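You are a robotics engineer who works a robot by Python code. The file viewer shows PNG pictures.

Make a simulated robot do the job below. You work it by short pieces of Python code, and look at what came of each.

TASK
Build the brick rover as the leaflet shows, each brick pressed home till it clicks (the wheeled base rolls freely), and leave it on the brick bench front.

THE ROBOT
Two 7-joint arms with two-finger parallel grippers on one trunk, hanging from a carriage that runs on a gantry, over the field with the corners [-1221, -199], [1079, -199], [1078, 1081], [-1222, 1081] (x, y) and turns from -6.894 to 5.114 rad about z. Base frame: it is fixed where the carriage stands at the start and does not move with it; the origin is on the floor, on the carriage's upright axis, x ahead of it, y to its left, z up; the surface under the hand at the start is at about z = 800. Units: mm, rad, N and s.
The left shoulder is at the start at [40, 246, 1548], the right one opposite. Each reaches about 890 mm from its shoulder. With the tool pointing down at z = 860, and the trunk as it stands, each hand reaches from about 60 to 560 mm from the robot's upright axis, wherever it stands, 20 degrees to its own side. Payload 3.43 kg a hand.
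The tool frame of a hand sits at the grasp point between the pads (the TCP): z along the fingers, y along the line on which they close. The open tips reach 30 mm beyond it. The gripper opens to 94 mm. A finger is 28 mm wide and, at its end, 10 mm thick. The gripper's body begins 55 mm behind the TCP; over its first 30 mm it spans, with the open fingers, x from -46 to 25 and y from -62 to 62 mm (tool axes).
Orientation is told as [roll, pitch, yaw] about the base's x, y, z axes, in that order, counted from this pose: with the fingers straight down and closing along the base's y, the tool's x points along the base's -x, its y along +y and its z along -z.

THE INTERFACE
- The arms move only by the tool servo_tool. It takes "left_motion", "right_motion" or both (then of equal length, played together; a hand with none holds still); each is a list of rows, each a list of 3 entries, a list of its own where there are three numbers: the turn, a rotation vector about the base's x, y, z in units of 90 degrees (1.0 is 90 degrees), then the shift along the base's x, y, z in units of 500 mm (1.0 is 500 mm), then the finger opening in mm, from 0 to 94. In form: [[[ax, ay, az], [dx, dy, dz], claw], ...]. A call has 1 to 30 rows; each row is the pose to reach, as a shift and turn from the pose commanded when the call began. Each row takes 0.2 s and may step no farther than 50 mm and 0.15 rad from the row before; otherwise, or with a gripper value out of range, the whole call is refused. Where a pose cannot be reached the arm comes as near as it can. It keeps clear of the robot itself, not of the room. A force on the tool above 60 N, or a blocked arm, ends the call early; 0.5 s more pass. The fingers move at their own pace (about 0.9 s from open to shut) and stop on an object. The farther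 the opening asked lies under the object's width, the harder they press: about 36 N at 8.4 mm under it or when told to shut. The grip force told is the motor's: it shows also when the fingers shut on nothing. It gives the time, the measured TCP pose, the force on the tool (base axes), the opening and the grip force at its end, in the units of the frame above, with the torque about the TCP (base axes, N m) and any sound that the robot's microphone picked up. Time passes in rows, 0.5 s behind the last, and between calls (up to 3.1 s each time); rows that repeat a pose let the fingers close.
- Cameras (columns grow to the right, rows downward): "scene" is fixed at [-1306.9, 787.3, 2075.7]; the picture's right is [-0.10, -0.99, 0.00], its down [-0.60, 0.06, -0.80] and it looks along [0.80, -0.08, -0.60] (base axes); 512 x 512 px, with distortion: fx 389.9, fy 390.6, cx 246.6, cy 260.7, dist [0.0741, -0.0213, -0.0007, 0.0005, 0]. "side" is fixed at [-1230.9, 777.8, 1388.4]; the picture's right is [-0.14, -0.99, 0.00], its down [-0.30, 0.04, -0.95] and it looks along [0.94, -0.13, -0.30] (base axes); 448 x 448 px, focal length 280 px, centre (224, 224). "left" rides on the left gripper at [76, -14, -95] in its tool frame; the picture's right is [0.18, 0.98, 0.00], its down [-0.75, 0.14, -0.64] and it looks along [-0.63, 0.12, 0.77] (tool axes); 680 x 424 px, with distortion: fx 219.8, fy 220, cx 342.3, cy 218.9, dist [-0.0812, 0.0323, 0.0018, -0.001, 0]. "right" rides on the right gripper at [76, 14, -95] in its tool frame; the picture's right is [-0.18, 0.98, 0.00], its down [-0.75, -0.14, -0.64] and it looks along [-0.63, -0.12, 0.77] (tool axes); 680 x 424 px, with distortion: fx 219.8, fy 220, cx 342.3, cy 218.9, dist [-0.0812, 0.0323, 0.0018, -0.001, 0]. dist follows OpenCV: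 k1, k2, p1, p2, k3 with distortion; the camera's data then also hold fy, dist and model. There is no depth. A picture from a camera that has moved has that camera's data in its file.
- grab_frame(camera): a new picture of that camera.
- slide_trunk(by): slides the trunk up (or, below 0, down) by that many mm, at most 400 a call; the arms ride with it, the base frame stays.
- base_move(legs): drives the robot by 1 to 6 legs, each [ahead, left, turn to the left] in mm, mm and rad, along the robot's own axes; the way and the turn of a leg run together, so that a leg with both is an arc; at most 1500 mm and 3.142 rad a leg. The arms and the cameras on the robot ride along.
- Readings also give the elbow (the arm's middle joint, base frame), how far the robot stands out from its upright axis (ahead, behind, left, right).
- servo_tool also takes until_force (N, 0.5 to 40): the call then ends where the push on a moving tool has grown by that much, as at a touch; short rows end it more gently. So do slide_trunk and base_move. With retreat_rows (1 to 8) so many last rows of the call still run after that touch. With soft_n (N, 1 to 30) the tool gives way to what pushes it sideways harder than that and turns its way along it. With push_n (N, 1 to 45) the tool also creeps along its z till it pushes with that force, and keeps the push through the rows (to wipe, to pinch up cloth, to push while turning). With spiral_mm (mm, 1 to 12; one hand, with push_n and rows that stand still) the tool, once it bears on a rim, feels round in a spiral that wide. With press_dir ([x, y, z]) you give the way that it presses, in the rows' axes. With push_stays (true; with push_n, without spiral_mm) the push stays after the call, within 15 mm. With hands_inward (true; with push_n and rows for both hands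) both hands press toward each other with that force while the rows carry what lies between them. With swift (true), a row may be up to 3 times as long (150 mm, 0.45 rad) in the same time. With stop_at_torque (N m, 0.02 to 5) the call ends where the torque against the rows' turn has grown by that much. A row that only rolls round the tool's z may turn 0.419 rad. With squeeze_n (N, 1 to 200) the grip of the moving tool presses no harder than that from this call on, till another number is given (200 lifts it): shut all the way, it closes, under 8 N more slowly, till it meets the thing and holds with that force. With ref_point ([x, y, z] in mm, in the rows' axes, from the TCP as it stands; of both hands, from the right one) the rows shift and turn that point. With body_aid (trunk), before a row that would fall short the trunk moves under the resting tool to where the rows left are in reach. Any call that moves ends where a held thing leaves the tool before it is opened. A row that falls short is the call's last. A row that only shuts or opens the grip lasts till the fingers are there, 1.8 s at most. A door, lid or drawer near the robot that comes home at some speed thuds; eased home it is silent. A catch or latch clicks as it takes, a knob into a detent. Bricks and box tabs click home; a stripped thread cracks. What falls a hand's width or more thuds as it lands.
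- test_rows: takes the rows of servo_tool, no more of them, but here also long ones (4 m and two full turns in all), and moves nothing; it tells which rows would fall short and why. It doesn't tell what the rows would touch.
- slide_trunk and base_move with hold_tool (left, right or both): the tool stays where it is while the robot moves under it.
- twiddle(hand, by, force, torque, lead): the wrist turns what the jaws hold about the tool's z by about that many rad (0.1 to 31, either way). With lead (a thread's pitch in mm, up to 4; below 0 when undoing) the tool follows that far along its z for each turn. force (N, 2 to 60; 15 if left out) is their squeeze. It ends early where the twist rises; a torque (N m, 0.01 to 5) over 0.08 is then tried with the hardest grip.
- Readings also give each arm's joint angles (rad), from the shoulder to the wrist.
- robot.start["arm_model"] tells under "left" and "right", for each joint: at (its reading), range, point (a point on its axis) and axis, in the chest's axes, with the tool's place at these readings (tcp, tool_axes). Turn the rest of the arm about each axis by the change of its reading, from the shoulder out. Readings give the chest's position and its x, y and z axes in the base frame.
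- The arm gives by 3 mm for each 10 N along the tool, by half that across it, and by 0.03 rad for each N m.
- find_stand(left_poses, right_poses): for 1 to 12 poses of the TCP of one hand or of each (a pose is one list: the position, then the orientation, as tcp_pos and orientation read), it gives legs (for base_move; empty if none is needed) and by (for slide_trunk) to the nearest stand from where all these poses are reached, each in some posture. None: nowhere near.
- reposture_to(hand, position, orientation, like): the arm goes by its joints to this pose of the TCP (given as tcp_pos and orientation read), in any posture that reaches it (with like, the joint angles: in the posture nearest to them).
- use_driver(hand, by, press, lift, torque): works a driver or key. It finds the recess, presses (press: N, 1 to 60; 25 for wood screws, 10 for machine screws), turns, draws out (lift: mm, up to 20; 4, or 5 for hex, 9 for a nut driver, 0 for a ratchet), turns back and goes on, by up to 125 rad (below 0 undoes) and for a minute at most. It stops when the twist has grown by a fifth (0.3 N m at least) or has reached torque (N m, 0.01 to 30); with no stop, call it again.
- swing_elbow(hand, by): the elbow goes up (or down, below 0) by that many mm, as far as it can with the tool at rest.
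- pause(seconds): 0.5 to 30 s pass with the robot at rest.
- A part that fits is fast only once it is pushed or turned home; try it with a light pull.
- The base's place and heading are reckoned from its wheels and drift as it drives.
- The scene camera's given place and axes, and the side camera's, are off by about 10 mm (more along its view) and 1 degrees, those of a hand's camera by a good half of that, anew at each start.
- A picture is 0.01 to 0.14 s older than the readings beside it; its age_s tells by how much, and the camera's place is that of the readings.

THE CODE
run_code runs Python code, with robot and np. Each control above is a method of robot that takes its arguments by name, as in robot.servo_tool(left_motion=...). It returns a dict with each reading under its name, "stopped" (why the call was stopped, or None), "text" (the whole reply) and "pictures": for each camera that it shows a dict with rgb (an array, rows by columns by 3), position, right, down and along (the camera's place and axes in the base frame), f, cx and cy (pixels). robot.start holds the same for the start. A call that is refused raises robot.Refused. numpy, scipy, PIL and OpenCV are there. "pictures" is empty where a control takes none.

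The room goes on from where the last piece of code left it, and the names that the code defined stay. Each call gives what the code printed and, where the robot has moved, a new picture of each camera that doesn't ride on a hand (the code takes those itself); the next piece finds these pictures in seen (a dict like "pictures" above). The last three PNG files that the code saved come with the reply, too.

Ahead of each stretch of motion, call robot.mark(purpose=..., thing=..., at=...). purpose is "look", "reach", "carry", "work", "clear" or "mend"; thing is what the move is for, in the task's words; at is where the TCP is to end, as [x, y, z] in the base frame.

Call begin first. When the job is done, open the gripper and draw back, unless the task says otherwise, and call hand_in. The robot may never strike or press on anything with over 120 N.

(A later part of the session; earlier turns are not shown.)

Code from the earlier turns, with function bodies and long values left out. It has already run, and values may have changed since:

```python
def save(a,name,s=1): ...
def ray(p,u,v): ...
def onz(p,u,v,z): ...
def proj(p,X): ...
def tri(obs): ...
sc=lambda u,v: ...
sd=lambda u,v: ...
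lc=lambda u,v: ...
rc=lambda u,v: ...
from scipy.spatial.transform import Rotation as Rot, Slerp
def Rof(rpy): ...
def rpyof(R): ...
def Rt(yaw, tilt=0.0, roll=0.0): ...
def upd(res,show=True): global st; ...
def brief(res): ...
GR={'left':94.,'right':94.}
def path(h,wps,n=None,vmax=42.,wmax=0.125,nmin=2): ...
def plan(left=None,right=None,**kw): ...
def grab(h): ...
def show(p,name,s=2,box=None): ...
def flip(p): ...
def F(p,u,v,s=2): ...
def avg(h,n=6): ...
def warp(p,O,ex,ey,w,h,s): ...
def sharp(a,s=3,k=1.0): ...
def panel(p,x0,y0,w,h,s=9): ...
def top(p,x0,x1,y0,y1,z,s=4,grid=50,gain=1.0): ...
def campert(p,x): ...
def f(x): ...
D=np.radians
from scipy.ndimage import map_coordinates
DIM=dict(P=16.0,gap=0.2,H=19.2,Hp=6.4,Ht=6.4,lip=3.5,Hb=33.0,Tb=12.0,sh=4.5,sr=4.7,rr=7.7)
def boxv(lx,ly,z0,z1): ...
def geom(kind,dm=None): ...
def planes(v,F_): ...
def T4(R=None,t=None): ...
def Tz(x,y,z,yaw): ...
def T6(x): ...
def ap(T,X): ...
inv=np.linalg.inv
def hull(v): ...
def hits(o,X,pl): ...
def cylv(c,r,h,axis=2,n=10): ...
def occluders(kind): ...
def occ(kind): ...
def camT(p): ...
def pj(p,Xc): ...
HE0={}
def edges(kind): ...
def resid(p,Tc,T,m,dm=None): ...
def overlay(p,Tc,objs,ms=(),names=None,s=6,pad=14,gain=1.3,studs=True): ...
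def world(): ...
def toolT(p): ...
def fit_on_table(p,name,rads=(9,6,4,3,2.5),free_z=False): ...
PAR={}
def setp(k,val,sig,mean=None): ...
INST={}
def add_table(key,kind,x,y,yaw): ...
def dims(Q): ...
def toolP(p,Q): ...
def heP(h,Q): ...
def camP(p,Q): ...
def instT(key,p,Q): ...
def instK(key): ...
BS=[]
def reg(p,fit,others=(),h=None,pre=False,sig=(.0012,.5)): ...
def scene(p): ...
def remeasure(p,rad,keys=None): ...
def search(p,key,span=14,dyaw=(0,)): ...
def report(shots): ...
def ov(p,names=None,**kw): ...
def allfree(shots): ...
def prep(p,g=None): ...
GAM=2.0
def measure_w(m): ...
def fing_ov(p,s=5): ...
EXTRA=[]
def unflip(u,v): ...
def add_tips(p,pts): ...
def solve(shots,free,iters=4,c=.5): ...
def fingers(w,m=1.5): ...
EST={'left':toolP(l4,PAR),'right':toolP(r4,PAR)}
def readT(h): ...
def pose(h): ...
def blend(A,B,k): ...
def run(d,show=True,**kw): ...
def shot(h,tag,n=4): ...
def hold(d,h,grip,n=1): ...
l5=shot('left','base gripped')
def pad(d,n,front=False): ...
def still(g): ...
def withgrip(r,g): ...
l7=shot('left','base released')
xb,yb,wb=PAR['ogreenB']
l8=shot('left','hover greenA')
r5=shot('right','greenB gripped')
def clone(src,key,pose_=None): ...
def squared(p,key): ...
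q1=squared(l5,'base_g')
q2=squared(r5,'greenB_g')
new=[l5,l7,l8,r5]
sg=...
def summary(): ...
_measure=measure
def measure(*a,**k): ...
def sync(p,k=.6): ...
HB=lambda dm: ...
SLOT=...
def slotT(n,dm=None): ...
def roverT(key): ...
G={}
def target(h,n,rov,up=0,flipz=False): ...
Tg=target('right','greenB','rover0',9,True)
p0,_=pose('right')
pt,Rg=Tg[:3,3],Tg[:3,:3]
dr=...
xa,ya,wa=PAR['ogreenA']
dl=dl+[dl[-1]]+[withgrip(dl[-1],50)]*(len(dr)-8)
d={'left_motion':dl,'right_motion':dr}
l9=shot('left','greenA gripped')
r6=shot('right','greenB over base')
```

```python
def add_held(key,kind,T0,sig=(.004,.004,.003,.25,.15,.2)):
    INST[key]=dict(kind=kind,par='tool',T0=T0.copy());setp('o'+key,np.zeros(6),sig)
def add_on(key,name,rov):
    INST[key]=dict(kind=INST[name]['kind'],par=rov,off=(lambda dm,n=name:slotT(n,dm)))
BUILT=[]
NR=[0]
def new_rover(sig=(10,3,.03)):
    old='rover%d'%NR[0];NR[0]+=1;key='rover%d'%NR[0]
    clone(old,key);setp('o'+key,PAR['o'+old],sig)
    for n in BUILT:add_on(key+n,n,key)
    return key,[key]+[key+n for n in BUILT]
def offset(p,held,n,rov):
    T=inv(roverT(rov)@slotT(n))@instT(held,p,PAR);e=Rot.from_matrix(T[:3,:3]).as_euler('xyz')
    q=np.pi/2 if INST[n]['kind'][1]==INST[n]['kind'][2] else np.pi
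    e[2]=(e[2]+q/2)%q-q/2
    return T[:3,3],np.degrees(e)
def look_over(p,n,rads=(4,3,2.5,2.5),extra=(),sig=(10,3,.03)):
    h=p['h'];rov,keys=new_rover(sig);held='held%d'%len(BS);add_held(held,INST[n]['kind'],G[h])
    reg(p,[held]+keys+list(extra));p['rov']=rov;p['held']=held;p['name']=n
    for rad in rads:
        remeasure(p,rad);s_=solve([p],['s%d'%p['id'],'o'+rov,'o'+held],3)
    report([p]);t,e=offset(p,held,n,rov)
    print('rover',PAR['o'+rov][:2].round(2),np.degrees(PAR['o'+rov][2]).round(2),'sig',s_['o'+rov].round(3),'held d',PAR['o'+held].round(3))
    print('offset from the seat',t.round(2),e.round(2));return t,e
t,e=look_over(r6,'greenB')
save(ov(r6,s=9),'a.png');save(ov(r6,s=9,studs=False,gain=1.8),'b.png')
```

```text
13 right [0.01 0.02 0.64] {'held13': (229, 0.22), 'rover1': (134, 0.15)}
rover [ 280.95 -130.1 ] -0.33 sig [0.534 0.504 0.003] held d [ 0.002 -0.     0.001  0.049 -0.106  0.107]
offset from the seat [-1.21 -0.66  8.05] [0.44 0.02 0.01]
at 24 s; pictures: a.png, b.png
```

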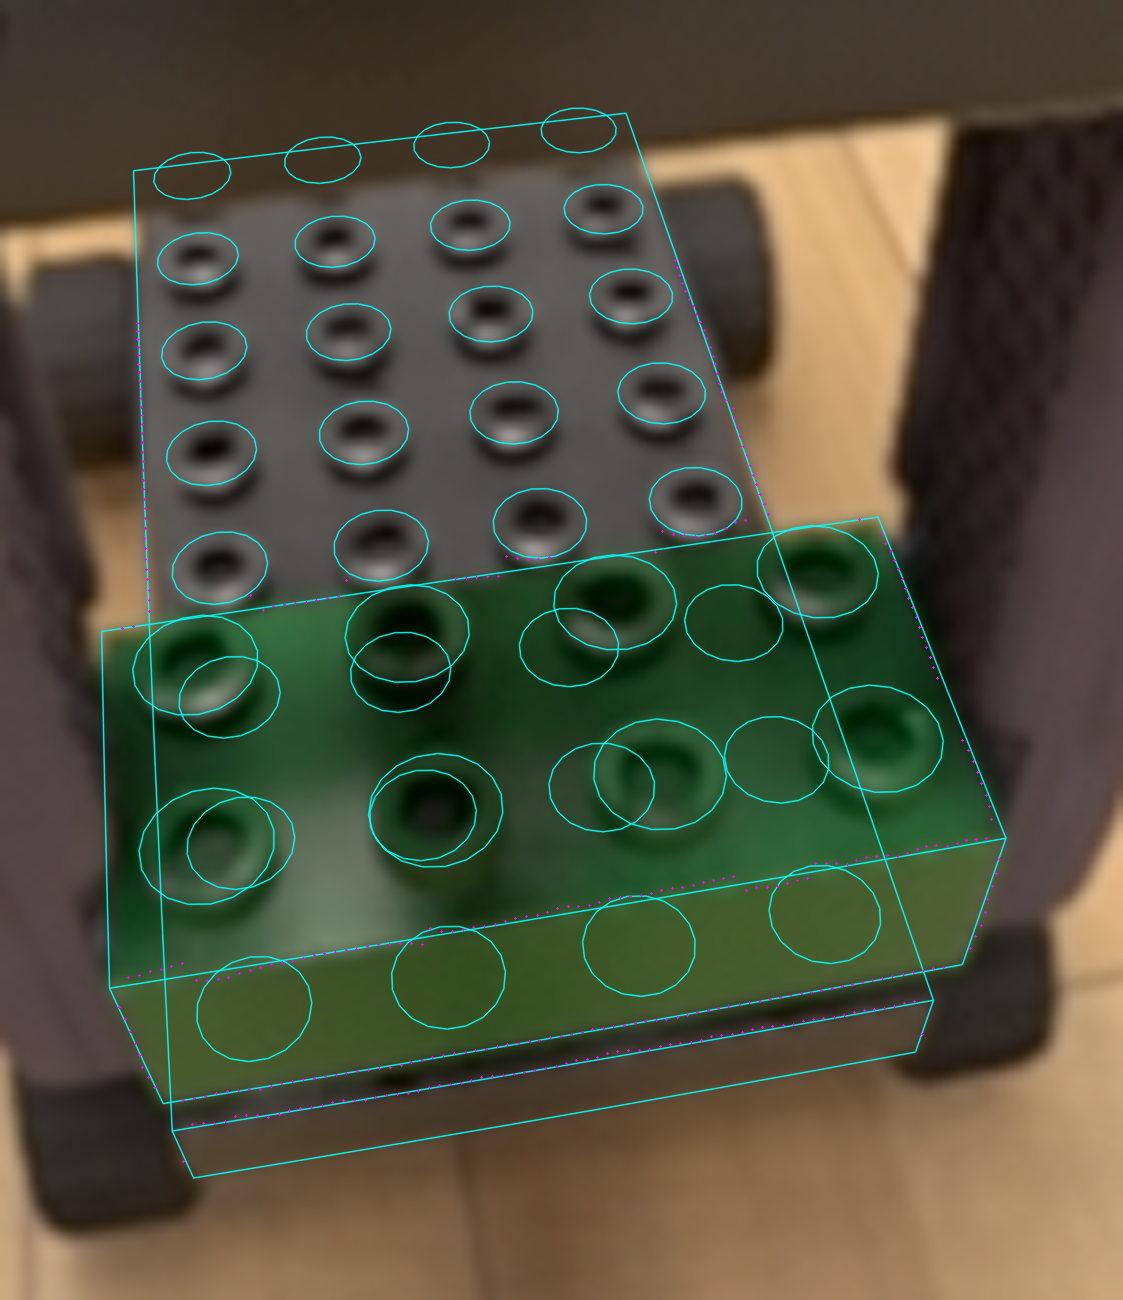

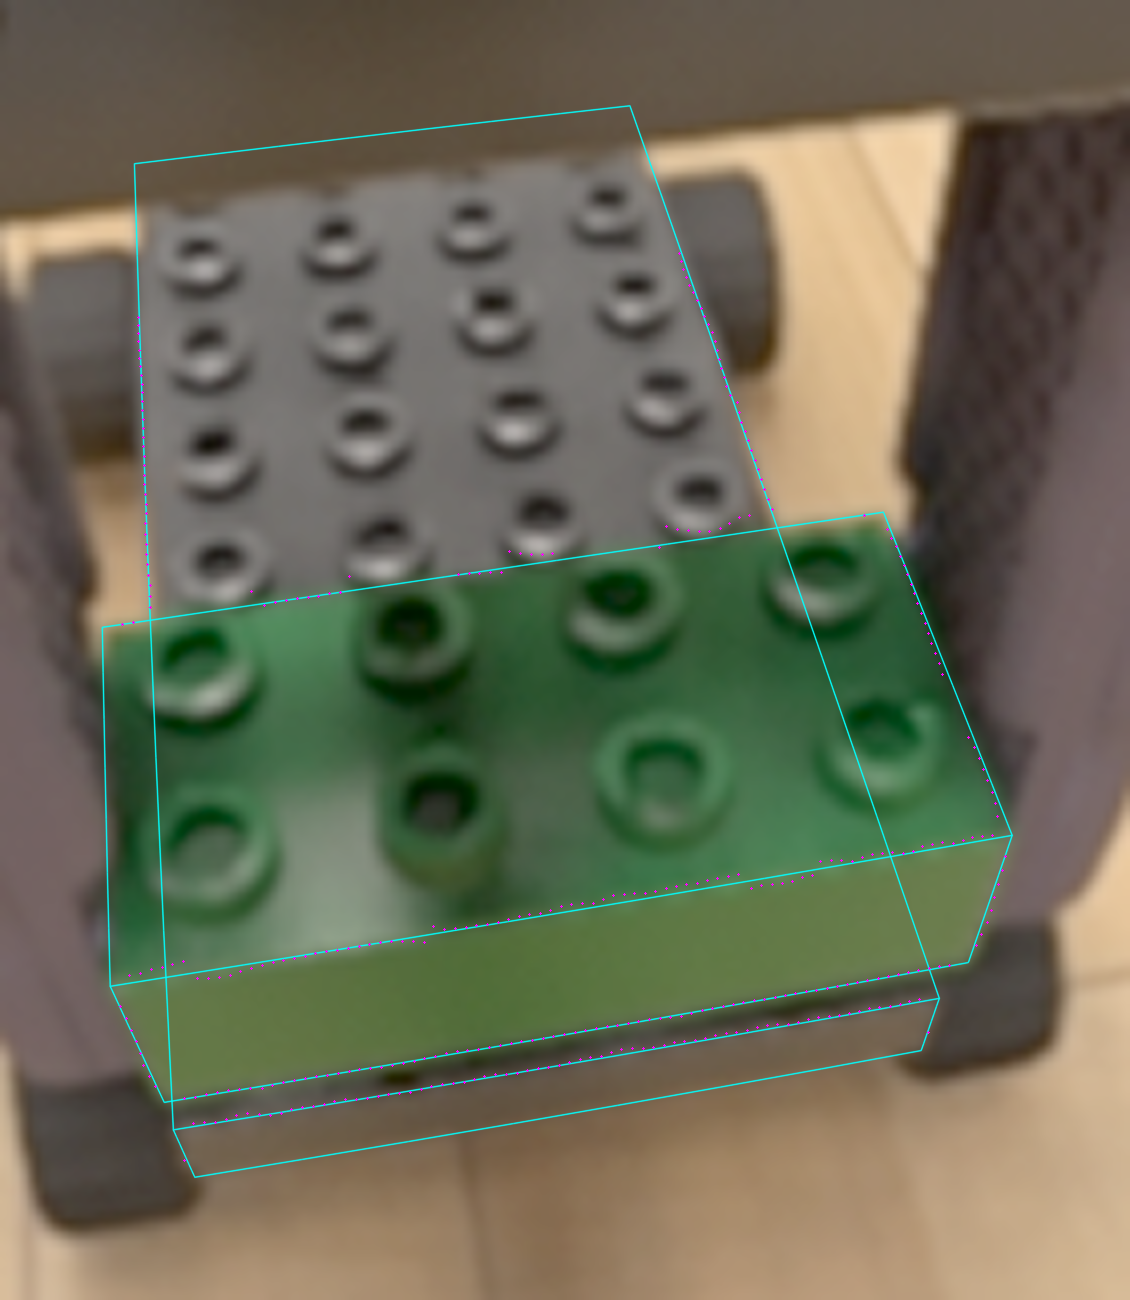

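```python
DIM.update(ri=2.9,ro=4.8,si=3.5,so=3.5)
DK=['P','gap','H','Hp','Ht','lip','Hb','Tb','rr','sx','ri','ro','si','so']
setp('dim',[DIM[k] for k in DK],[.001,.3,.1,.2,.2,2,4,4,.5,1,.5,.5,1,1],[16,.4,19.2,6.4,6.4,6.4,32,10,7.7,0,2.9,4.8,3.5,3.5])
def studX(m,dm):
    c=np.array(geom(m['kind'],dm)[2])[m['A']];inner=m['B']==0
    r=np.where(inner,dm['ri'],dm['ro']);z=np.where(inner,dm['si'],dm['so'])
    return c+np.c_[r*np.cos(m['S']),r*np.sin(m['S']),z]
def resid(p,Tc,T,m,dm=None):
    dm=dm or DIM
    if m.get('stud'):X=studX(m,dm)
    else:v=geom(m['kind'],dm)[0];X=v[m['A']]*(1-m['S'][:,None])+v[m['B']]*m['S'][:,None]
    return ((pj(p,ap(inv(Tc)@T,X))-m['uv'])*m['n']).sum(1)
def measure_studs(p,Tc,Tt,objs,name,rad=1.3):
    kind,T=objs[name];sd_=geom(kind)[2]
    if not len(sd_):return None
    o=ap(inv(T),Tc[:3,3]);A=[];B=[];S_=[]
    for i,c in enumerate(sd_):
        dv=o-np.array(c)
        if np.linalg.norm(dv)>235 or dv[2]/np.linalg.norm(dv)<.55:continue
        a0=np.arctan2(dv[1],dv[0])
        for a in np.arange(12)*np.pi/6:A.append(i);B.append(0);S_.append(a0+a)
        for a in np.linspace(-1.3,1.3,7):A.append(i);B.append(1);S_.append(a0+a)
    if not A:return None
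    m=dict(kind=kind,name=name,stud=True,A=np.array(A),B=np.array(B),S=np.array(S_))
    X=studX(m,DIM);Tco=inv(Tc)@T;Xc=ap(Tco,X);uv=pj(p,Xc)
    tg=pj(p,ap(Tco,X+.05*np.c_[-np.sin(m['S']),np.cos(m['S']),0*m['S']]))-uv;tg/=np.linalg.norm(tg,axis=1)[:,None];nr=np.c_[-tg[:,1],tg[:,0]]
    out=pj(p,ap(Tco,X+.05*np.c_[np.cos(m['S']),np.sin(m['S']),0*m['S']]))-uv;nr*=np.sign((out*nr).sum(1))[:,None]
    ok=(uv[:,0]>6)&(uv[:,0]<673)&(uv[:,1]>6)&(uv[:,1]<417)&(np.hypot(Xc[:,0],Xc[:,1])/Xc[:,2]<1.5)&(Xc[:,2]>20)
    Xw=ap(T,X);ow=Tc[:3,3]
    for n2,(k2,T2) in objs.items():
        if n2==name or np.linalg.norm(T2[:3,3]-T[:3,3])>190:continue
        Ti=inv(T2)
        for pl2 in occ(k2):ok&=~hits(ap(Ti,ow),ap(Ti,Xw),pl2-[0,0,0,1.0])
    Ti=inv(Tt)
    for pl2 in fingers(p['w']+1,1.0):ok&=~hits(ap(Ti,ow),ap(Ti,Xw),pl2)
    for i in set(A):
        if ok[m['A']==i].mean()<.8:ok[m['A']==i]=False
    if not ok.any():return None
    for k in 'ABS':m[k]=m[k][ok]
    uv,nr=uv[ok],nr[ok];ts=np.arange(-rad-.75,rad+.76,.25);q=uv[:,None]+ts[None,:,None]*nr[:,None]
    prof=sum(map_coordinates(p['flt'][c],[q[...,1],q[...,0]],order=3,mode='nearest',prefilter=False) for c in range(3))/3
    sgn=np.where(m['B']==0,1,-1)[:,None]   # dark hole -> bright rim -> dark wall
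    g=(prof[:,4:]-prof[:,:-4])*sgn;tt=ts[2:-2];ps=255*(np.maximum(prof,1e-3)/255)**(1/GAM);gs=(ps[:,4:]-ps[:,:-4])*sgn
    i=g[:,1:-1].argmax(1)+1;r_=np.arange(len(i));gm,g0,gp=g[r_,i-1],g[r_,i],g[r_,i+1]
    good=(g0>=gm)&(g0>=gp)&(gs[r_,i]>2.5);t=tt[i]+.125*(gm-gp)/np.minimum(gm-2*g0+gp,-1e-6)
    if not good.any():return None
    for k in 'ABS':m[k]=m[k][good]
    m.update(uv=(uv+t[:,None]*nr)[good],n=nr[good],w=.55*np.minimum(gs[r_,i]/8,1)[good]);return m
USE=dict(edge=True,stud=True)
def remeasure(p,rad,keys=None):
    ob=scene(p);Tt=toolP(p,PAR);Tc=camP(p,PAR)
    for k in keys or p['fit']:
        p['ms'][k]=measure(p,Tc,Tt,ob,k,rad=rad,hide=INST[k].get('hide')) if USE['edge'] else None
        INST[k+'*']=INST[k];
        p['ms'][k+'*']=measure_studs(p,Tc,Tt,ob,k) if rad<3 and USE['stud'] else None
_instT=instT;_instK=instK
def instT(key,p,Q):
    key=key.rstrip('*');I=INST[key]
    if I['par']=='table':x=Q['o'+key];return Tz(x[0],x[1],Q['zt'][0],x[2])
    if I['par']=='tool':return toolP(p,Q)@I['T0']@T6(Q['o'+key])
    return instT(I['par'],p,Q)@I['off'](dims(Q))
def instK(key):
    key=key.rstrip('*');I=INST[key]
    return ['o'+key,'zt'] if I['par']=='table' else ['o'+key] if I['par']=='tool' else instK(I['par'])
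def ov(p,names=None,**kw):
    names=names or p['fit'];return overlay(p,camP(p,PAR),scene(p),[p['ms'].get(k+s_) for k in names for s_ in('','*')],names,**kw)
clone('greenA','greenA_g');reg(l9,['greenA_g','tile','yellow','orange']);q3=squared(l9,'greenA_g')
for rad in(4,3):remeasure(l9,rad);solve([l9],['s%d'%l9['id'],'ogreenA_g'],2)
import time;t0=time.time()
for rad in(2.5,2.5):
    for p in BS:remeasure(p,rad)
    sg=solve(BS,allfree(BS)+['fing'],2)
print(time.time()-t0);summary();report(BS[9:])
# mean stud residual, near and far side, per picture and thing
for p in BS:
    for k,m in p['ms'].items():
        if m is not None and m.get('stud') and len(m['w'])>40:
            T=instT(k,p,PAR);Tc=camP(p,PAR);r=resid(p,Tc,T,m);J=np.array([(resid(p,Tc,T4(None,e_)@T,m)-r)/.1 for e_ in([.1,0,0],[0,.1,0])]).T
            dx=-np.linalg.lstsq(J*m['w'][:,None],r*m['w'],rcond=None)[0];v=T[:2,3]-Tc[:2,3];v/=np.linalg.norm(v)
            print(p['id'],k,len(r),'away %.2f side %.2f'%(dx@v,dx@[-v[1],v[0]]))
print(offset(r6,r6['held'],'greenB',r6['rov']),PAR['orover0'],PAR['orover1'])
DIM['sh']=3.5;save(ov(r6,s=9,gain=1.8),'a.png')
```

```text
2.3678677082061768
heleft [-0.0083  0.0051  0.0051  2.6716  2.3962  3.8067] [0.001 0.001 0.001 0.187 0.279 0.392]
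heright [-6.2000e-03  1.0500e-02  3.0000e-04 -3.2482e+00  3.5780e-01  2.2581e+00] [0.001 0.001 0.001 0.203 0.239 0.29 ]
zt [797.9715] [0.34]
dim [15.9999  0.5659 19.1097  6.3565  6.3072  6.9986 31.8261  9.9922  7.6557
 -0.2586  2.9129  4.1869  4.2914  3.2995] [1.00e-03 3.10e-02 4.00e-02 5.50e-02 1.01e-01 8.60e-02 1.29e-01 4.00e+00
 1.01e-01 6.60e-02 1.20e-02 2.60e-02 4.30e-02 6.50e-02]
fing [ 0.9408 30.0161 13.3985] [0.186 0.36  0.141]
9 left [-0.31  0.11  0.16] {'base_g': (292, 0.26), 'orange': (108, 0.09), 'yellow': (257, 0.17), 'grey': (283, 0.13), 'red1': (3, 0.04), 'base_g*': (505, 0.16), 'orange*': (19, 0.21), 'yellow*': (56, 0.17), 'grey*': (19, 0.16)}
10 left [ 0.   -0.    0.31] {'rover0': (366, 0.21), 'rover0*': (503, 0.16)}
11 left [-0.29  0.07  0.06] {'greenA': (225, 0.12), 'tile': (95, 0.04), 'yellow': (120, 0.07), 'orange': (139, 0.12), 'greenA*': (135, 0.17), 'yellow*': (151, 0.16)}
12 right [ 0.33 -0.26  0.  ] {'greenB_g': (227, 0.38), 'gslope': (395, 0.11), 'green22': (333, 0.07), 'black2': (62, 0.07), 'greenB_g*': (103, 0.19), 'gslope*': (62, 0.2), 'black2*': (17, 0.14)}
13 right [0.01 0.02 0.34] {'held13': (229, 0.24), 'rover1': (135, 0.16), 'held13*': (132, 0.15), 'rover1*': (143, 0.23)}
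14 left [0.67 0.05 0.39] {'greenA_g': (265, 0.2), 'greenA_g*': (118, 0.18), 'tile': (115, 0.04), 'yellow': (146, 0.07), 'yellow*': (152, 0.18), 'orange': (117, 0.06)}
0 base* 231 away 0.10 side 0.02
1 base* 551 away 0.07 side -0.01
1 yellow* 57 away 0.04 side 0.05
3 greenB* 120 away 0.01 side 0.01
3 green22* 72 away -0.02 side -0.02
9 base_g* 505 away 0.00 side -0.01
9 yellow* 56 away -0.01 side 0.03
10 rover0* 503 away 0.02 side 0.00
11 greenA* 135 away -0.07 side -0.00
11 yellow* 151 away 0.03 side 0.04
12 greenB_g* 103 away -0.14 side 0.03
12 gslope* 62 away 0.04 side 0.04
13 held13* 132 away -0.05 side 0.01
13 rover1* 143 away 0.12 side -0.01
14 greenA_g* 118 away -0.11 side 0.05
14 yellow* 152 away 0.01 side 0.04
(array([-1.21587583, -0.63573965,  8.09722888]), array([0.39450755, 0.16951412, 0.00765127])) [ 2.78913095e+02 -1.29447814e+02 -5.86682653e-03] [ 2.80988414e+02 -1.30167615e+02 -5.84862143e-03]
at 24 s; pictures: a.png
```

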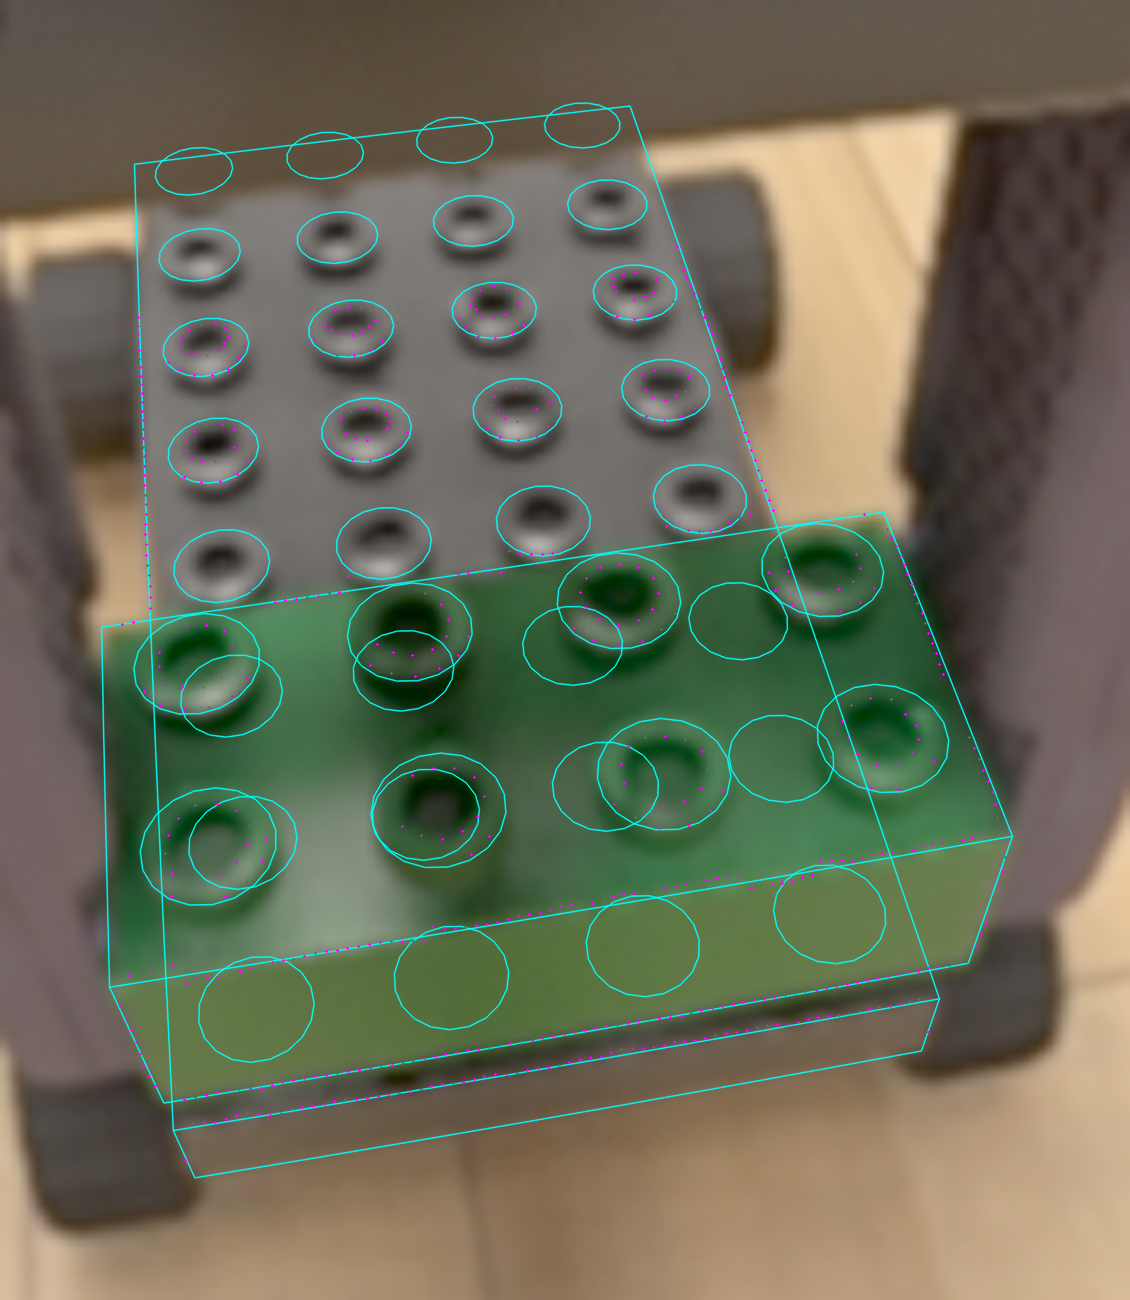

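```python
r6b=shot('right','greenB over base, later')
print(r6b['position'],r6['position'],np.abs(r6b['rgb'].astype(int)-r6['rgb']).mean())
t,e=look_over(r6b,'greenB')
l9b=shot('left','greenA gripped later');print(l9b['position'],l9['position'],np.abs(l9b['rgb'].astype(int)-l9['rgb']).mean())
for p in BS:
    if 'est' in p: print(p['id'],p['h'],'fit-est',(toolP(p,PAR)[:3,3]-p['est'][:3,3]).round(2),'read-cam',(p['tcp']-(camT(p)@inv(HE0[p['h']]))[:3,3]).round(2))
```

```text
[ 154.6 -116.5  965.7] [ 154.6 -116.5  965.7] 2.2069887624861266
15 right [0.   0.   0.35] {'held15': (232, 0.27), 'held15*': (135, 0.15), 'rover2': (136, 0.16), 'rover2*': (143, 0.24)}
rover [ 280.99 -130.19] -0.33 sig [0.53  0.502 0.002] held d [ 0.001  0.002  0.001  0.02  -0.053  0.004]
offset from the seat [-1.21 -0.63  8.08] [0.4  0.16 0.  ]
[701.5 -42.1 927.3] [701.5 -42.1 927.3] 2.958080142434332
9 left fit-est [-0.11  0.14  0.05] read-cam [-1.04 -1.63 -1.02]
10 left fit-est [-0.72  0.51 -0.2 ] read-cam [ 0.89 -0.43  0.52]
11 left fit-est [-1.08  0.42  0.05] read-cam [-0.37  0.14 -0.37]
12 right fit-est [ 0.17  1.02 -0.57] read-cam [ 0.   -0.97 -0.21]
13 right fit-est [ 0.5  -1.15 -0.91] read-cam [1.17 1.72 2.01]
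14 left fit-est [ 1.1  -0.04 -0.18] read-cam [ 0.09 -1.37  1.22]
15 right fit-est [ 0.5  -1.17 -0.92] read-cam [1.17 1.72 2.01]
at 24 s; pictures: none, as the robot has not moved
```

```python
def corr(p,tiltk=.7):
    """shift and turn (about the brick's bottom centre) that put the held brick over its seat"""
    t,e=offset(p,p['held'],p['name'],p['rov']);Rs=(roverT(p['rov'])@slotT(p['name']))[:3,:3]
    Rs0=Rs if abs(SLOT[p['name']][3])<1 else Rs
    rv=-Rs@D(e*[tiltk,tiltk,1]);Tt=toolP(p,PAR);b=instT(p['held'],p,PAR)[:3,3]
    sh=-Rs@np.array([t[0],t[1],0])+np.cross(rv,Tt[:3,3]-b)
    return rv,sh,t[2]
def row(rv,sh,g): return [(np.array(rv)/(np.pi/2)).tolist(),(np.array(sh)/500).tolist(),float(g)]
sync(r6b,1)
rv,sh,gap=corr(r6b);print(rv,sh,gap)
rows=[row(rv,sh+[0,0,-z],GR['right']) for z in(1.5,3,4.5,6,7.5,9,10.5)]
robot.mark(purpose='work',thing='the first green 2x4 brick',at=(pose('right')[0]+sh-[0,0,gap]).round(1).tolist())
res=run({'right_motion':rows},until_force=5)
print(res['text'])
r7=shot('right','greenB touch');t,e=look_over(r7,'greenB')
save(ov(r7,s=9,gain=1.8,studs=False),'a.png')
```

```text
[-4.85484574e-03 -1.95608458e-03 -3.73335236e-05] [ 1.14374704  0.78740453 -0.00119787] 8.082345576394118
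t 26.1 stopped: stopped in row 6 (right hand): the force on the tool changed by as much as was asked; the commanded pose now lies on the row's line, as far along as the tool got
  left [684.9, -119.0, 833.6] [0.002, 0.0, -1.978] F [-0.1, 0.4, -0.2] T [0.02, -0.01, 0.0] w 63.1 g 36.1
  right [231.6, -130.4, 868.4] [-0.001, -0.001, -0.008] F [0.1, 0.5, 0.3] T [-0.03, 0.01, 0.04] w 63.0 g 36.3
   right joints allow a turn about the tool's z of [1.396, -4.538]
   stopped in row 6 (right hand) the force on the tool changed by as much as was asked; the commanded pose now lies on the row's line, as far along as the tool got
    right read - planned [-0.7 -0.6  7.5]
t: 26.1
left_tcp_pos: [684.9, -119.0, 833.6]
left_orientation: [0.002, 0.0, -1.978]
left_wrist_force: [-0.1, 0.4, -0.2]
left_ft_torque: [0.02, -0.01, 0.0]
left_grip_width: 63.1
left_grip_force: 36.1
left_joint angles: [-0.126, 0.063, 0.389, 1.398, -0.372, -1.283, -0.429]
left_elbow: [574.1, 200.5, 1147.7]
right_tcp_pos: [231.6, -130.4, 868.4]
right_orientation: [-0.001, -0.001, -0.008]
right_wrist_force: [0.1, 0.5, 0.3]
right_ft_torque: [-0.03, 0.01, 0.04]
right_grip_width: 63.0
right_grip_force: 36.3
right_joint angles: [-0.061, 0.009, -0.524, 1.463, 0.129, -1.403, -1.166]
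right_elbow: [60.9, 177.6, 1147.8]
right joints allow a turn about the tool's z of: [1.396, -4.538]
trunk travel left (down, up): [-721.0, 60.0]
robot x, y, heading: [297.1, 227.7, -1.566]
stands out: [405.0, 94.0, 444.0, 314.0]
chest position: [293.9, 224.6, 1487.3]
chest axes: [[0.001, -1.0, 0.0], [1.0, 0.001, 0.0], [0.0, 0.0, 1.0]]
stopped in row 6 (right hand): the force on the tool changed by as much as was asked; the commanded pose now lies on the row's line, as far along as the tool got
16 right [-0.    0.01  0.95] {'held16': (232, 0.33), 'held16*': (136, 0.14), 'rover3': (134, 0.12), 'rover3*': (201, 0.21)}
rover [ 279.87 -130.66] -0.39 sig [0.529 0.501 0.002] held d [ 0.001  0.001  0.001  0.032 -0.048 -0.042]
offset from the seat [0.1  0.08 3.43] [0.34 0.16 0.03]
at 26 s; pictures: scene, side, a.png
```

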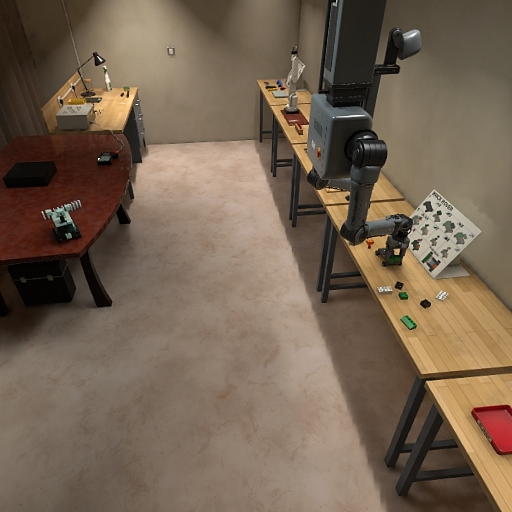

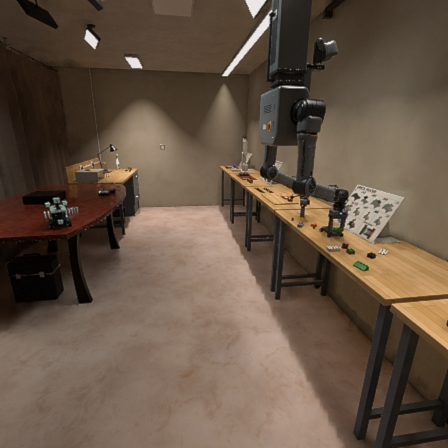

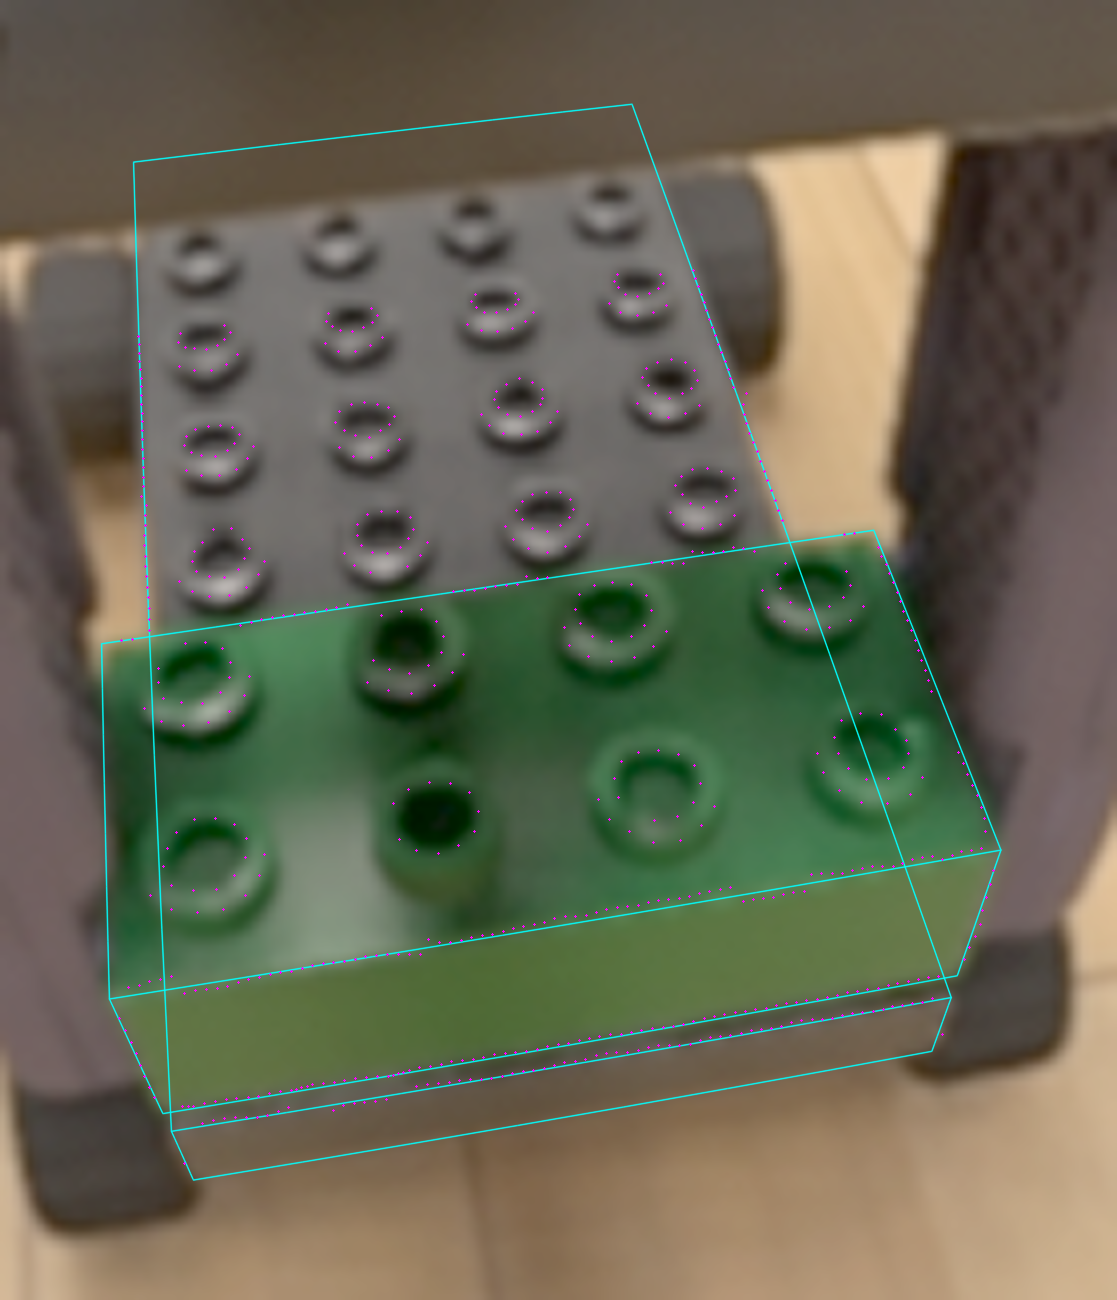

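```python
res=run({'right_motion':[still(GR['right'])]*5},push_n=25)
print(res['text'])
r8=shot('right','greenB pressed');t,e=look_over(r8,'greenB')
save(ov(r8,s=9,gain=1.8,studs=False),'a.png')
```

```text
t 27.3 stopped: None
  left [684.8, -118.9, 833.6] [0.002, 0.0, -1.978] F [-0.6, -0.3, 0.6] T [0.03, 0.04, 0.03] w 63.1 g 35.3
  right [231.3, -128.7, 865.1] [0.002, -0.006, -0.008] F [0.3, 7.9, 26.3] T [0.21, 0.07, -0.01] w 63.0 g 36.2
   left_mean force [0.06, -0.18, 0.81]
   right_mean force [0.19, 4.96, 17.4]
   right joints allow a turn about the tool's z of [1.222, -4.363]
   heard click
    right read - planned [-0.3  1.7 -3.3]
t: 27.3
left_tcp_pos: [684.8, -118.9, 833.6]
left_orientation: [0.002, 0.0, -1.978]
left_wrist_force: [-0.6, -0.3, 0.6]
left_mean force: [0.06, -0.18, 0.81]
left_ft_torque: [0.03, 0.04, 0.03]
left_grip_width: 63.1
left_grip_force: 35.3
left_joint angles: [-0.126, 0.065, 0.387, 1.396, -0.37, -1.283, -0.429]
left_elbow: [574.1, 200.5, 1147.7]
right_tcp_pos: [231.3, -128.7, 865.1]
right_orientation: [0.002, -0.006, -0.008]
right_wrist_force: [0.3, 7.9, 26.3]
right_mean force: [0.19, 4.96, 17.4]
right_ft_torque: [0.21, 0.07, -0.01]
right_grip_width: 63.0
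right_grip_force: 36.2
right_joint angles: [-0.056, 0.003, -0.522, 1.447, 0.126, -1.395, -1.164]
right_elbow: [62.4, 179.0, 1149.3]
right joints allow a turn about the tool's z of: [1.222, -4.363]
trunk travel left (down, up): [-721.0, 60.0]
robot x, y, heading: [297.1, 227.7, -1.566]
stands out: [405.0, 94.0, 444.0, 313.0]
chest position: [293.9, 224.6, 1487.6]
chest axes: [[0.001, -1.0, 0.0], [1.0, 0.001, -0.0001], [0.0001, 0.0, 1.0]]
heard: click
17 right [ 0.   -0.03  0.96] {'held17': (233, 0.27), 'held17*': (140, 0.16), 'rover4': (135, 0.11), 'rover4*': (147, 0.2)}
rover [ 280.02 -129.48] -0.51 sig [0.531 0.501 0.003] held d [ 0.    -0.    -0.     0.123 -0.089  0.019]
offset from the seat [-0.14 -0.06  0.23] [0.08 0.22 0.12]
at 28 s; pictures: scene, side, a.png
```

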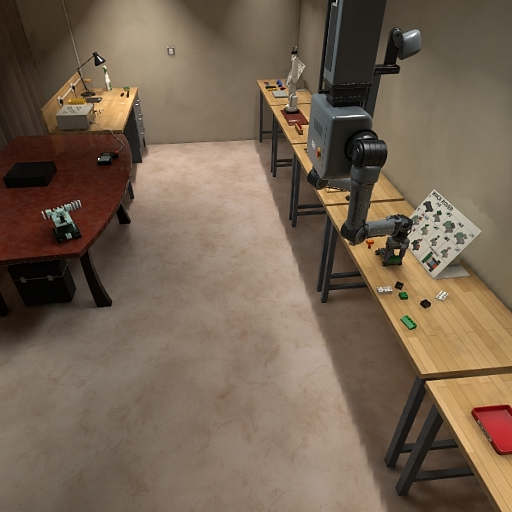

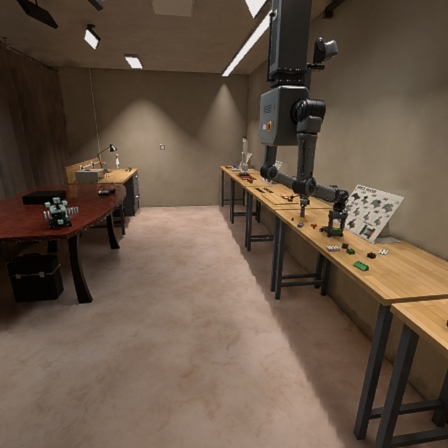

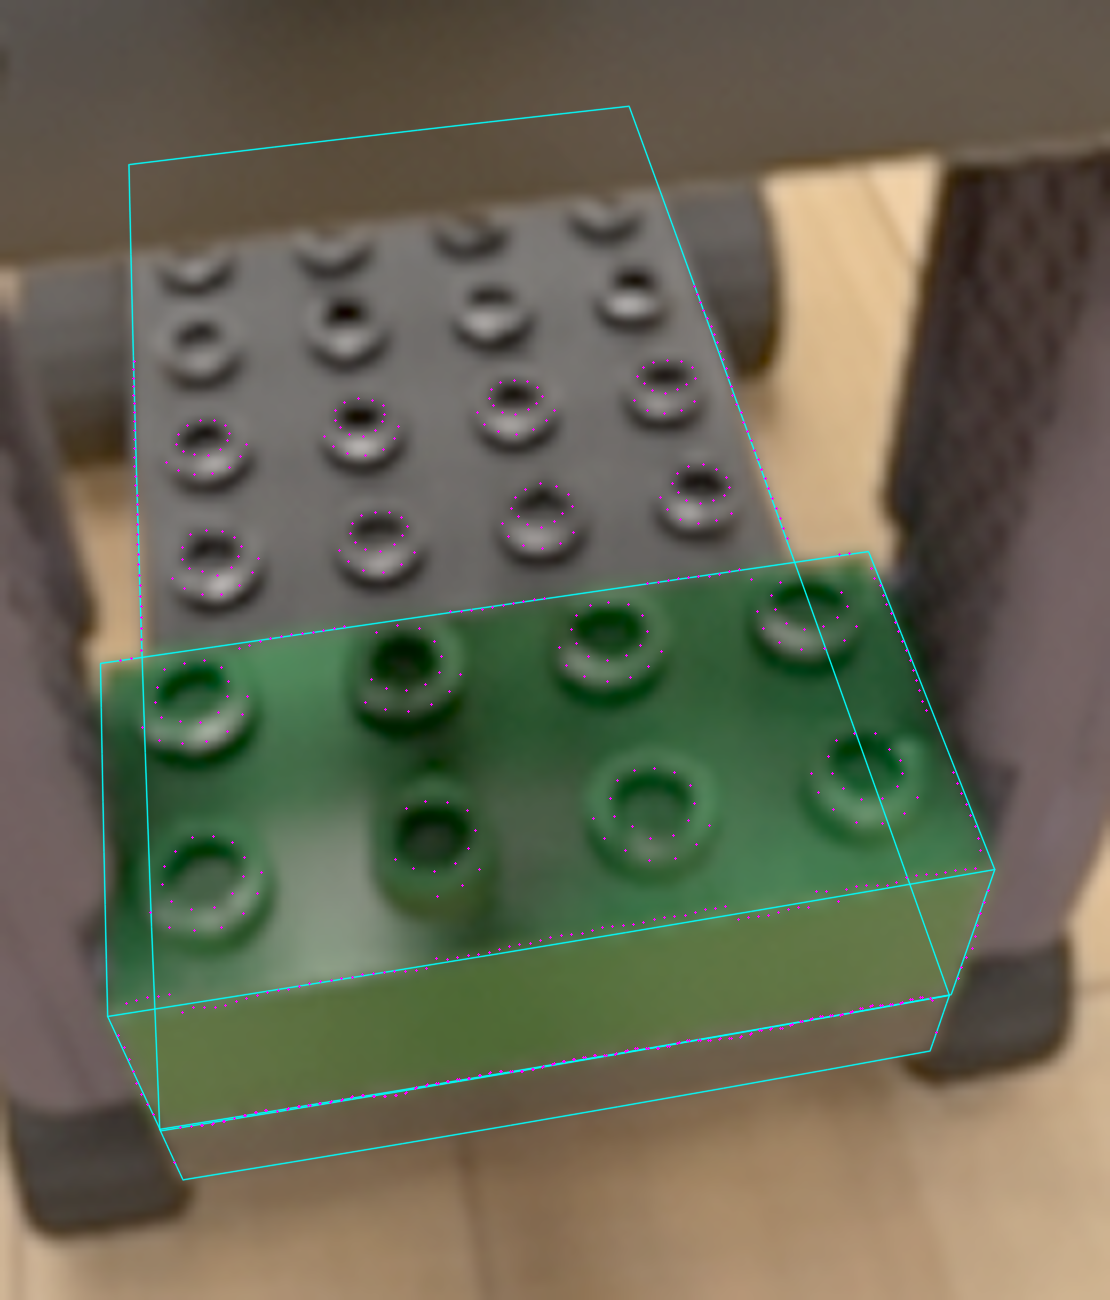

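```python
res=upd(robot.pause(seconds=0.5))
```

```text
t 28.7 stopped: None
  left [684.7, -118.9, 833.6] [0.002, 0.0, -1.978] F [1.0, 0.0, 0.6] T [-0.03, -0.03, 0.0] w 63.1 g 36.1
  right [231.0, -128.8, 865.1] [0.002, -0.006, -0.008] F [-1.1, 6.7, 24.3] T [0.16, 0.04, 0.02] w 63.0 g 35.9
   left_mean force [0.35, -0.27, 0.54]
   right_mean force [-0.04, 6.78, 24.44]
at 29 s; pictures: scene, side
```

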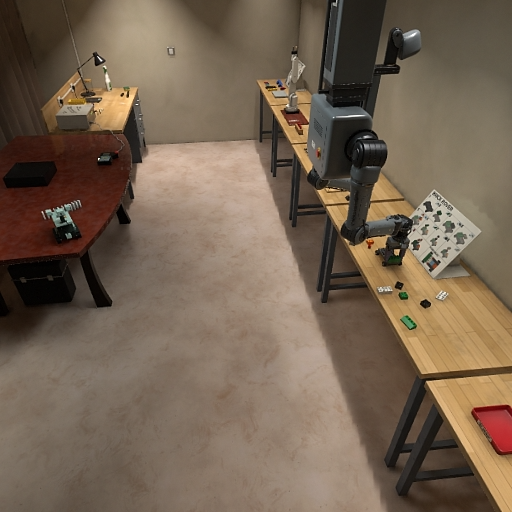

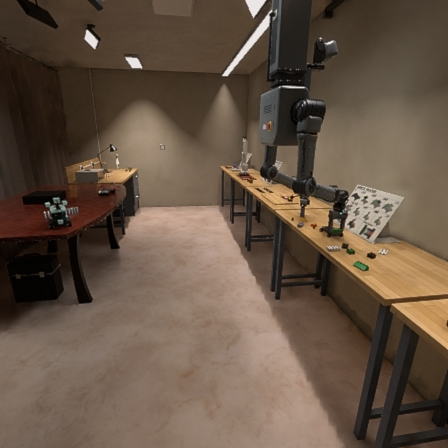

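```python
robot.mark(purpose='clear',thing='the first green 2x4 brick',at=[231,-129,865])
res=run({'right_motion':[row([0,0,0],[0,0,3],GR['right']),row([0,0,0],[0,0,5.5],GR['right'])]})
```

```text
t 29.5 stopped: None
  left [684.8, -118.9, 833.6] [0.002, 0.0, -1.978] F [0.3, -0.9, 0.2] T [0.03, -0.03, -0.02] w 63.1 g 36.0
  right [230.3, -129.1, 864.2] [0.002, -0.004, -0.01] F [-0.9, 2.1, 10.4] T [0.25, 0.05, 0.02] w 63.0 g 36.2
   right joints allow a turn about the tool's z of [1.222, -4.538]
    right read - planned [-1.  -0.4 -6.4]
at 30 s; pictures: scene, side
```

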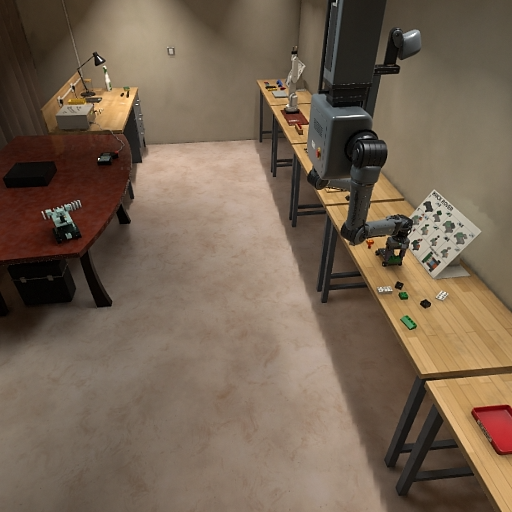

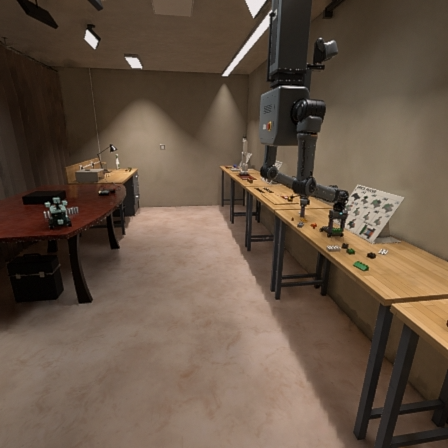

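```python
BUILT.append('greenB')
def shifted(rows,sh):
    return [[r[0],(np.array(r[1])+np.array(sh)/500).tolist(),r[2]] for r in rows]
def leave(h,relief,opening,wps,n=None,**kw):
    """ease the push, open, then follow wps (from the pose in which the hand really stands)"""
    g0=GR[h];pre=[row([0,0,0],[0,0,relief],g0),row([0,0,0],[0,0,relief],opening)]
    GR[h]=opening;rows=path(h,wps,n=n,**kw);GR[h]=g0
    return pre,shifted(rows,[0,0,relief])
def both(a,b,**kw):
    n=max(len(a(None)),len(b(None)));return a(n),b(n)
def go(d,relief={},**kw):
    for h,r in relief.items():EST[h][2,3]-=r
    return run(d,**kw)
G['left']=inv(toolP(l9,PAR))@instT('greenA_g',l9,PAR);print(G['left'].round(3));sync(l9,.6)
EST['right']=blend(readT('right'),toolP(r8,PAR),.5)
rov='rover%d'%NR[0]
Tg=target('left','greenA',rov,9);pt,Rg=Tg[:3,3]+[5,0,0],Tg[:3,:3];print(pt,np.degrees(rpyof(Rg)))
pl0,_=pose('left');pr0,_=pose('right');xw,yw,ww=PAR['owplate']
wl=[(pl0+[-3,0,28],None,None),(pl0+[-35,-2,54],None,None),(pt+[34,0,14],Rg,None),(pt+[6,0,6],None,None),(pt,None,None)]
wr=[(pr0+[0,0,26],None,76),(pr0+[-30,-8,42],None,70),([xw+10,yw+8,880],Rt(ww),46),([xw,yw,866],None,46)]
n=max(len(path('left',wl)),len(path('right',wr)))
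pre,dr=leave('right',3.8,76,wr,n=n-3);dr=dr+[dr[-1]]*3
dl=path('left',wl,n=n)
d={'left_motion':[still(GR['left'])]*2+dl,'right_motion':pre+dr}
print(len(d['left_motion']),robot.test_rows(**d)['text'])
for a,b in zip(d['left_motion'],d['right_motion']):print((pl0+500*np.array(a[1])).round(),(pr0+500*np.array(b[1])).round(),round(b[2]))
```

```text
[[ 1.0000e+00  2.0000e-03  0.0000e+00  2.8500e-01]
 [ 2.0000e-03 -1.0000e+00  4.0000e-03 -1.2000e-02]
 [ 0.0000e+00 -4.0000e-03 -1.0000e+00  3.4627e+01]
 [ 0.0000e+00  0.0000e+00  0.0000e+00  1.0000e+00]]
[ 268.73652191 -129.21288438  873.42470644] [2.19838207e-01 2.62578873e-03 1.79619614e+02]
16 every row is in reach
[ 685. -118.  833.] [ 231. -129.  868.] 50
[ 685. -118.  833.] [ 231. -129.  868.] 76
[ 682. -118.  853.] [ 231. -129.  887.] 76
[ 657. -119.  881.] [ 202. -137.  909.] 70
[ 623. -120.  887.] [ 174. -152.  906.] 67
[ 587. -121.  887.] [ 146. -168.  903.] 64
[ 552. -122.  887.] [ 117. -184.  899.] 61
[ 517. -123.  887.] [  89. -199.  896.] 57
[ 481. -124.  887.] [  61. -215.  893.] 54
[ 446. -125.  887.] [  33. -231.  889.] 51
[ 411. -126.  887.] [   5. -247.  886.] 48
[ 375. -127.  887.] [ -14. -258.  879.] 46
[ 340. -128.  887.] [ -20. -263.  870.] 46
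[ 305. -129.  887.] [ -20. -263.  870.] 46
[ 278. -129.  880.] [ -20. -263.  870.] 46
[ 269. -129.  873.] [ -20. -263.  870.] 46
at 30 s; pictures: scene, side
```

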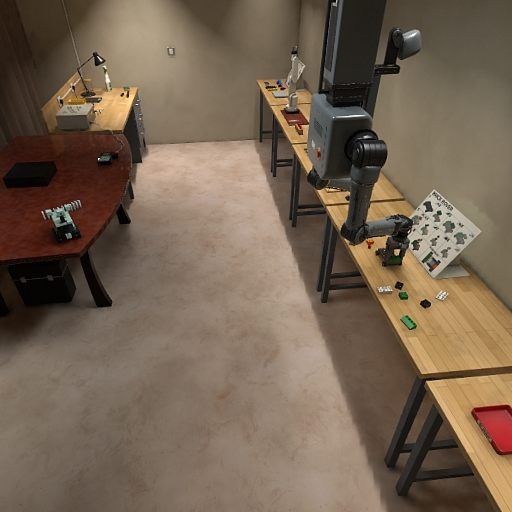

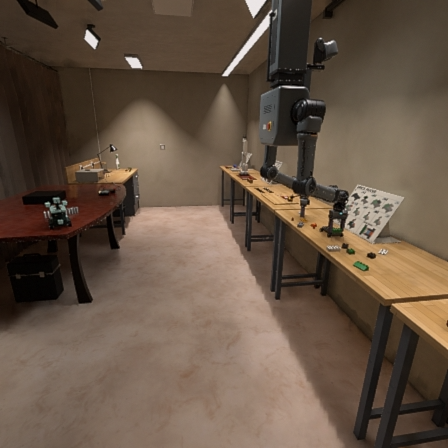

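```python
def path(h,wps,n=None,vmax=42.,wmax=0.125,nmin=2):
    p0,Rs=pose(h)
    ps=[p0]+[np.array(w[0],float) for w in wps]
    Rl=[Rs]
    for w in wps: Rl.append(Rl[-1] if w[1] is None else w[1])
    gs=[GR[h]]
    for w in wps: gs.append(gs[-1] if w[2] is None else w[2])
    c=[max(np.linalg.norm(ps[i+1]-ps[i])/vmax,Rot.from_matrix(Rl[i+1]@Rl[i].T).magnitude()/wmax,1e-3) for i in range(len(wps))]
    s=np.r_[0,np.cumsum(c)]
    if n is None: n=max(nmin,int(np.ceil(s[-1]+2.4)))
    w=np.ones(n)
    if n>=7: w[0]=.45; w[1]=.8; w[-3:]=[.75,.45,.15]
    elif n>=4: w[0]=.7; w[-2:]=[.65,.25]
    elif n>=2: w[-1]=.45
    tt=np.cumsum(w)/w.sum()*s[-1]; tt[-1]=s[-1]
    sl=Slerp(s,Rot.from_matrix(np.array(Rl)))
    rows=[]
    for t in tt:
        p=np.array([np.interp(t,s,[q[k] for q in ps]) for k in range(3)])
        Rr=sl(min(t,s[-1])).as_matrix()
        rv=Rot.from_matrix(Rr@Rs.T).as_rotvec()
        rows.append([(rv/(np.pi/2)).tolist(),((p-p0)/500).tolist(),float(np.interp(t,s,gs))])
    return rows
wr[0]=(pr0+[0,0,30],None,76)
n=max(len(path('left',wl)),len(path('right',wr)))
pre,dr=leave('right',3.8,76,wr,n=n-2);dr=dr+[dr[-1]]*2
dl=path('left',wl,n=n)
d={'left_motion':[still(GR['left'])]*2+dl,'right_motion':pre+dr}
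print(robot.test_rows(**d)['text'])
robot.mark(purpose='carry',thing='the second green 2x4 brick',at=pt.round(1).tolist())
res=go(d,{'right':3.8})
l10=shot('left','greenA over base');r9=shot('right','hover wplate')
save(flip(l10),'l.png',2);save(flip(r9),'r.png',2)
t,e=look_over(l10,'greenA')
save(ov(l10,s=8,gain=1.8,studs=False),'a.png')
```

```text
every row is in reach
t 34.1 stopped: None
  left [268.5, -131.5, 873.1] [0.005, 0.0, 3.136] F [-0.5, 0.0, -0.6] T [0.0, -0.01, 0.03] w 63.1 g 35.7
  right [-21.7, -263.7, 866.9] [-0.002, 0.002, -0.89] F [-0.3, -0.7, -0.1] T [0.01, 0.02, 0.02] w 46.1 g 0.1
   left joints allow a turn about the tool's z of [4.538, -1.92]
   right joints allow a turn about the tool's z of [6.283, -4.712]
    left read - planned [-0.2 -2.3 -0.3]
    right read - planned [-1.7 -1.   0.9]
18 left [ 0.01  0.01 -0.  ] {'held18': (264, 0.48), 'held18*': (125, 0.14), 'rover5': (228, 0.19), 'rover5*': (223, 0.23), 'rover5greenB': (115, 0.13), 'rover5greenB*': (143, 0.13)}
rover [ 277.72 -129.08] -0.62 sig [0.502 0.496 0.001] held d [ 0.001  0.002  0.002 -0.087  0.017  0.051]
offset from the seat [ 7.31 -1.83  8.49] [0.   0.2  0.23]
at 34 s; pictures: scene, side, l.png, r.png, a.png
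```

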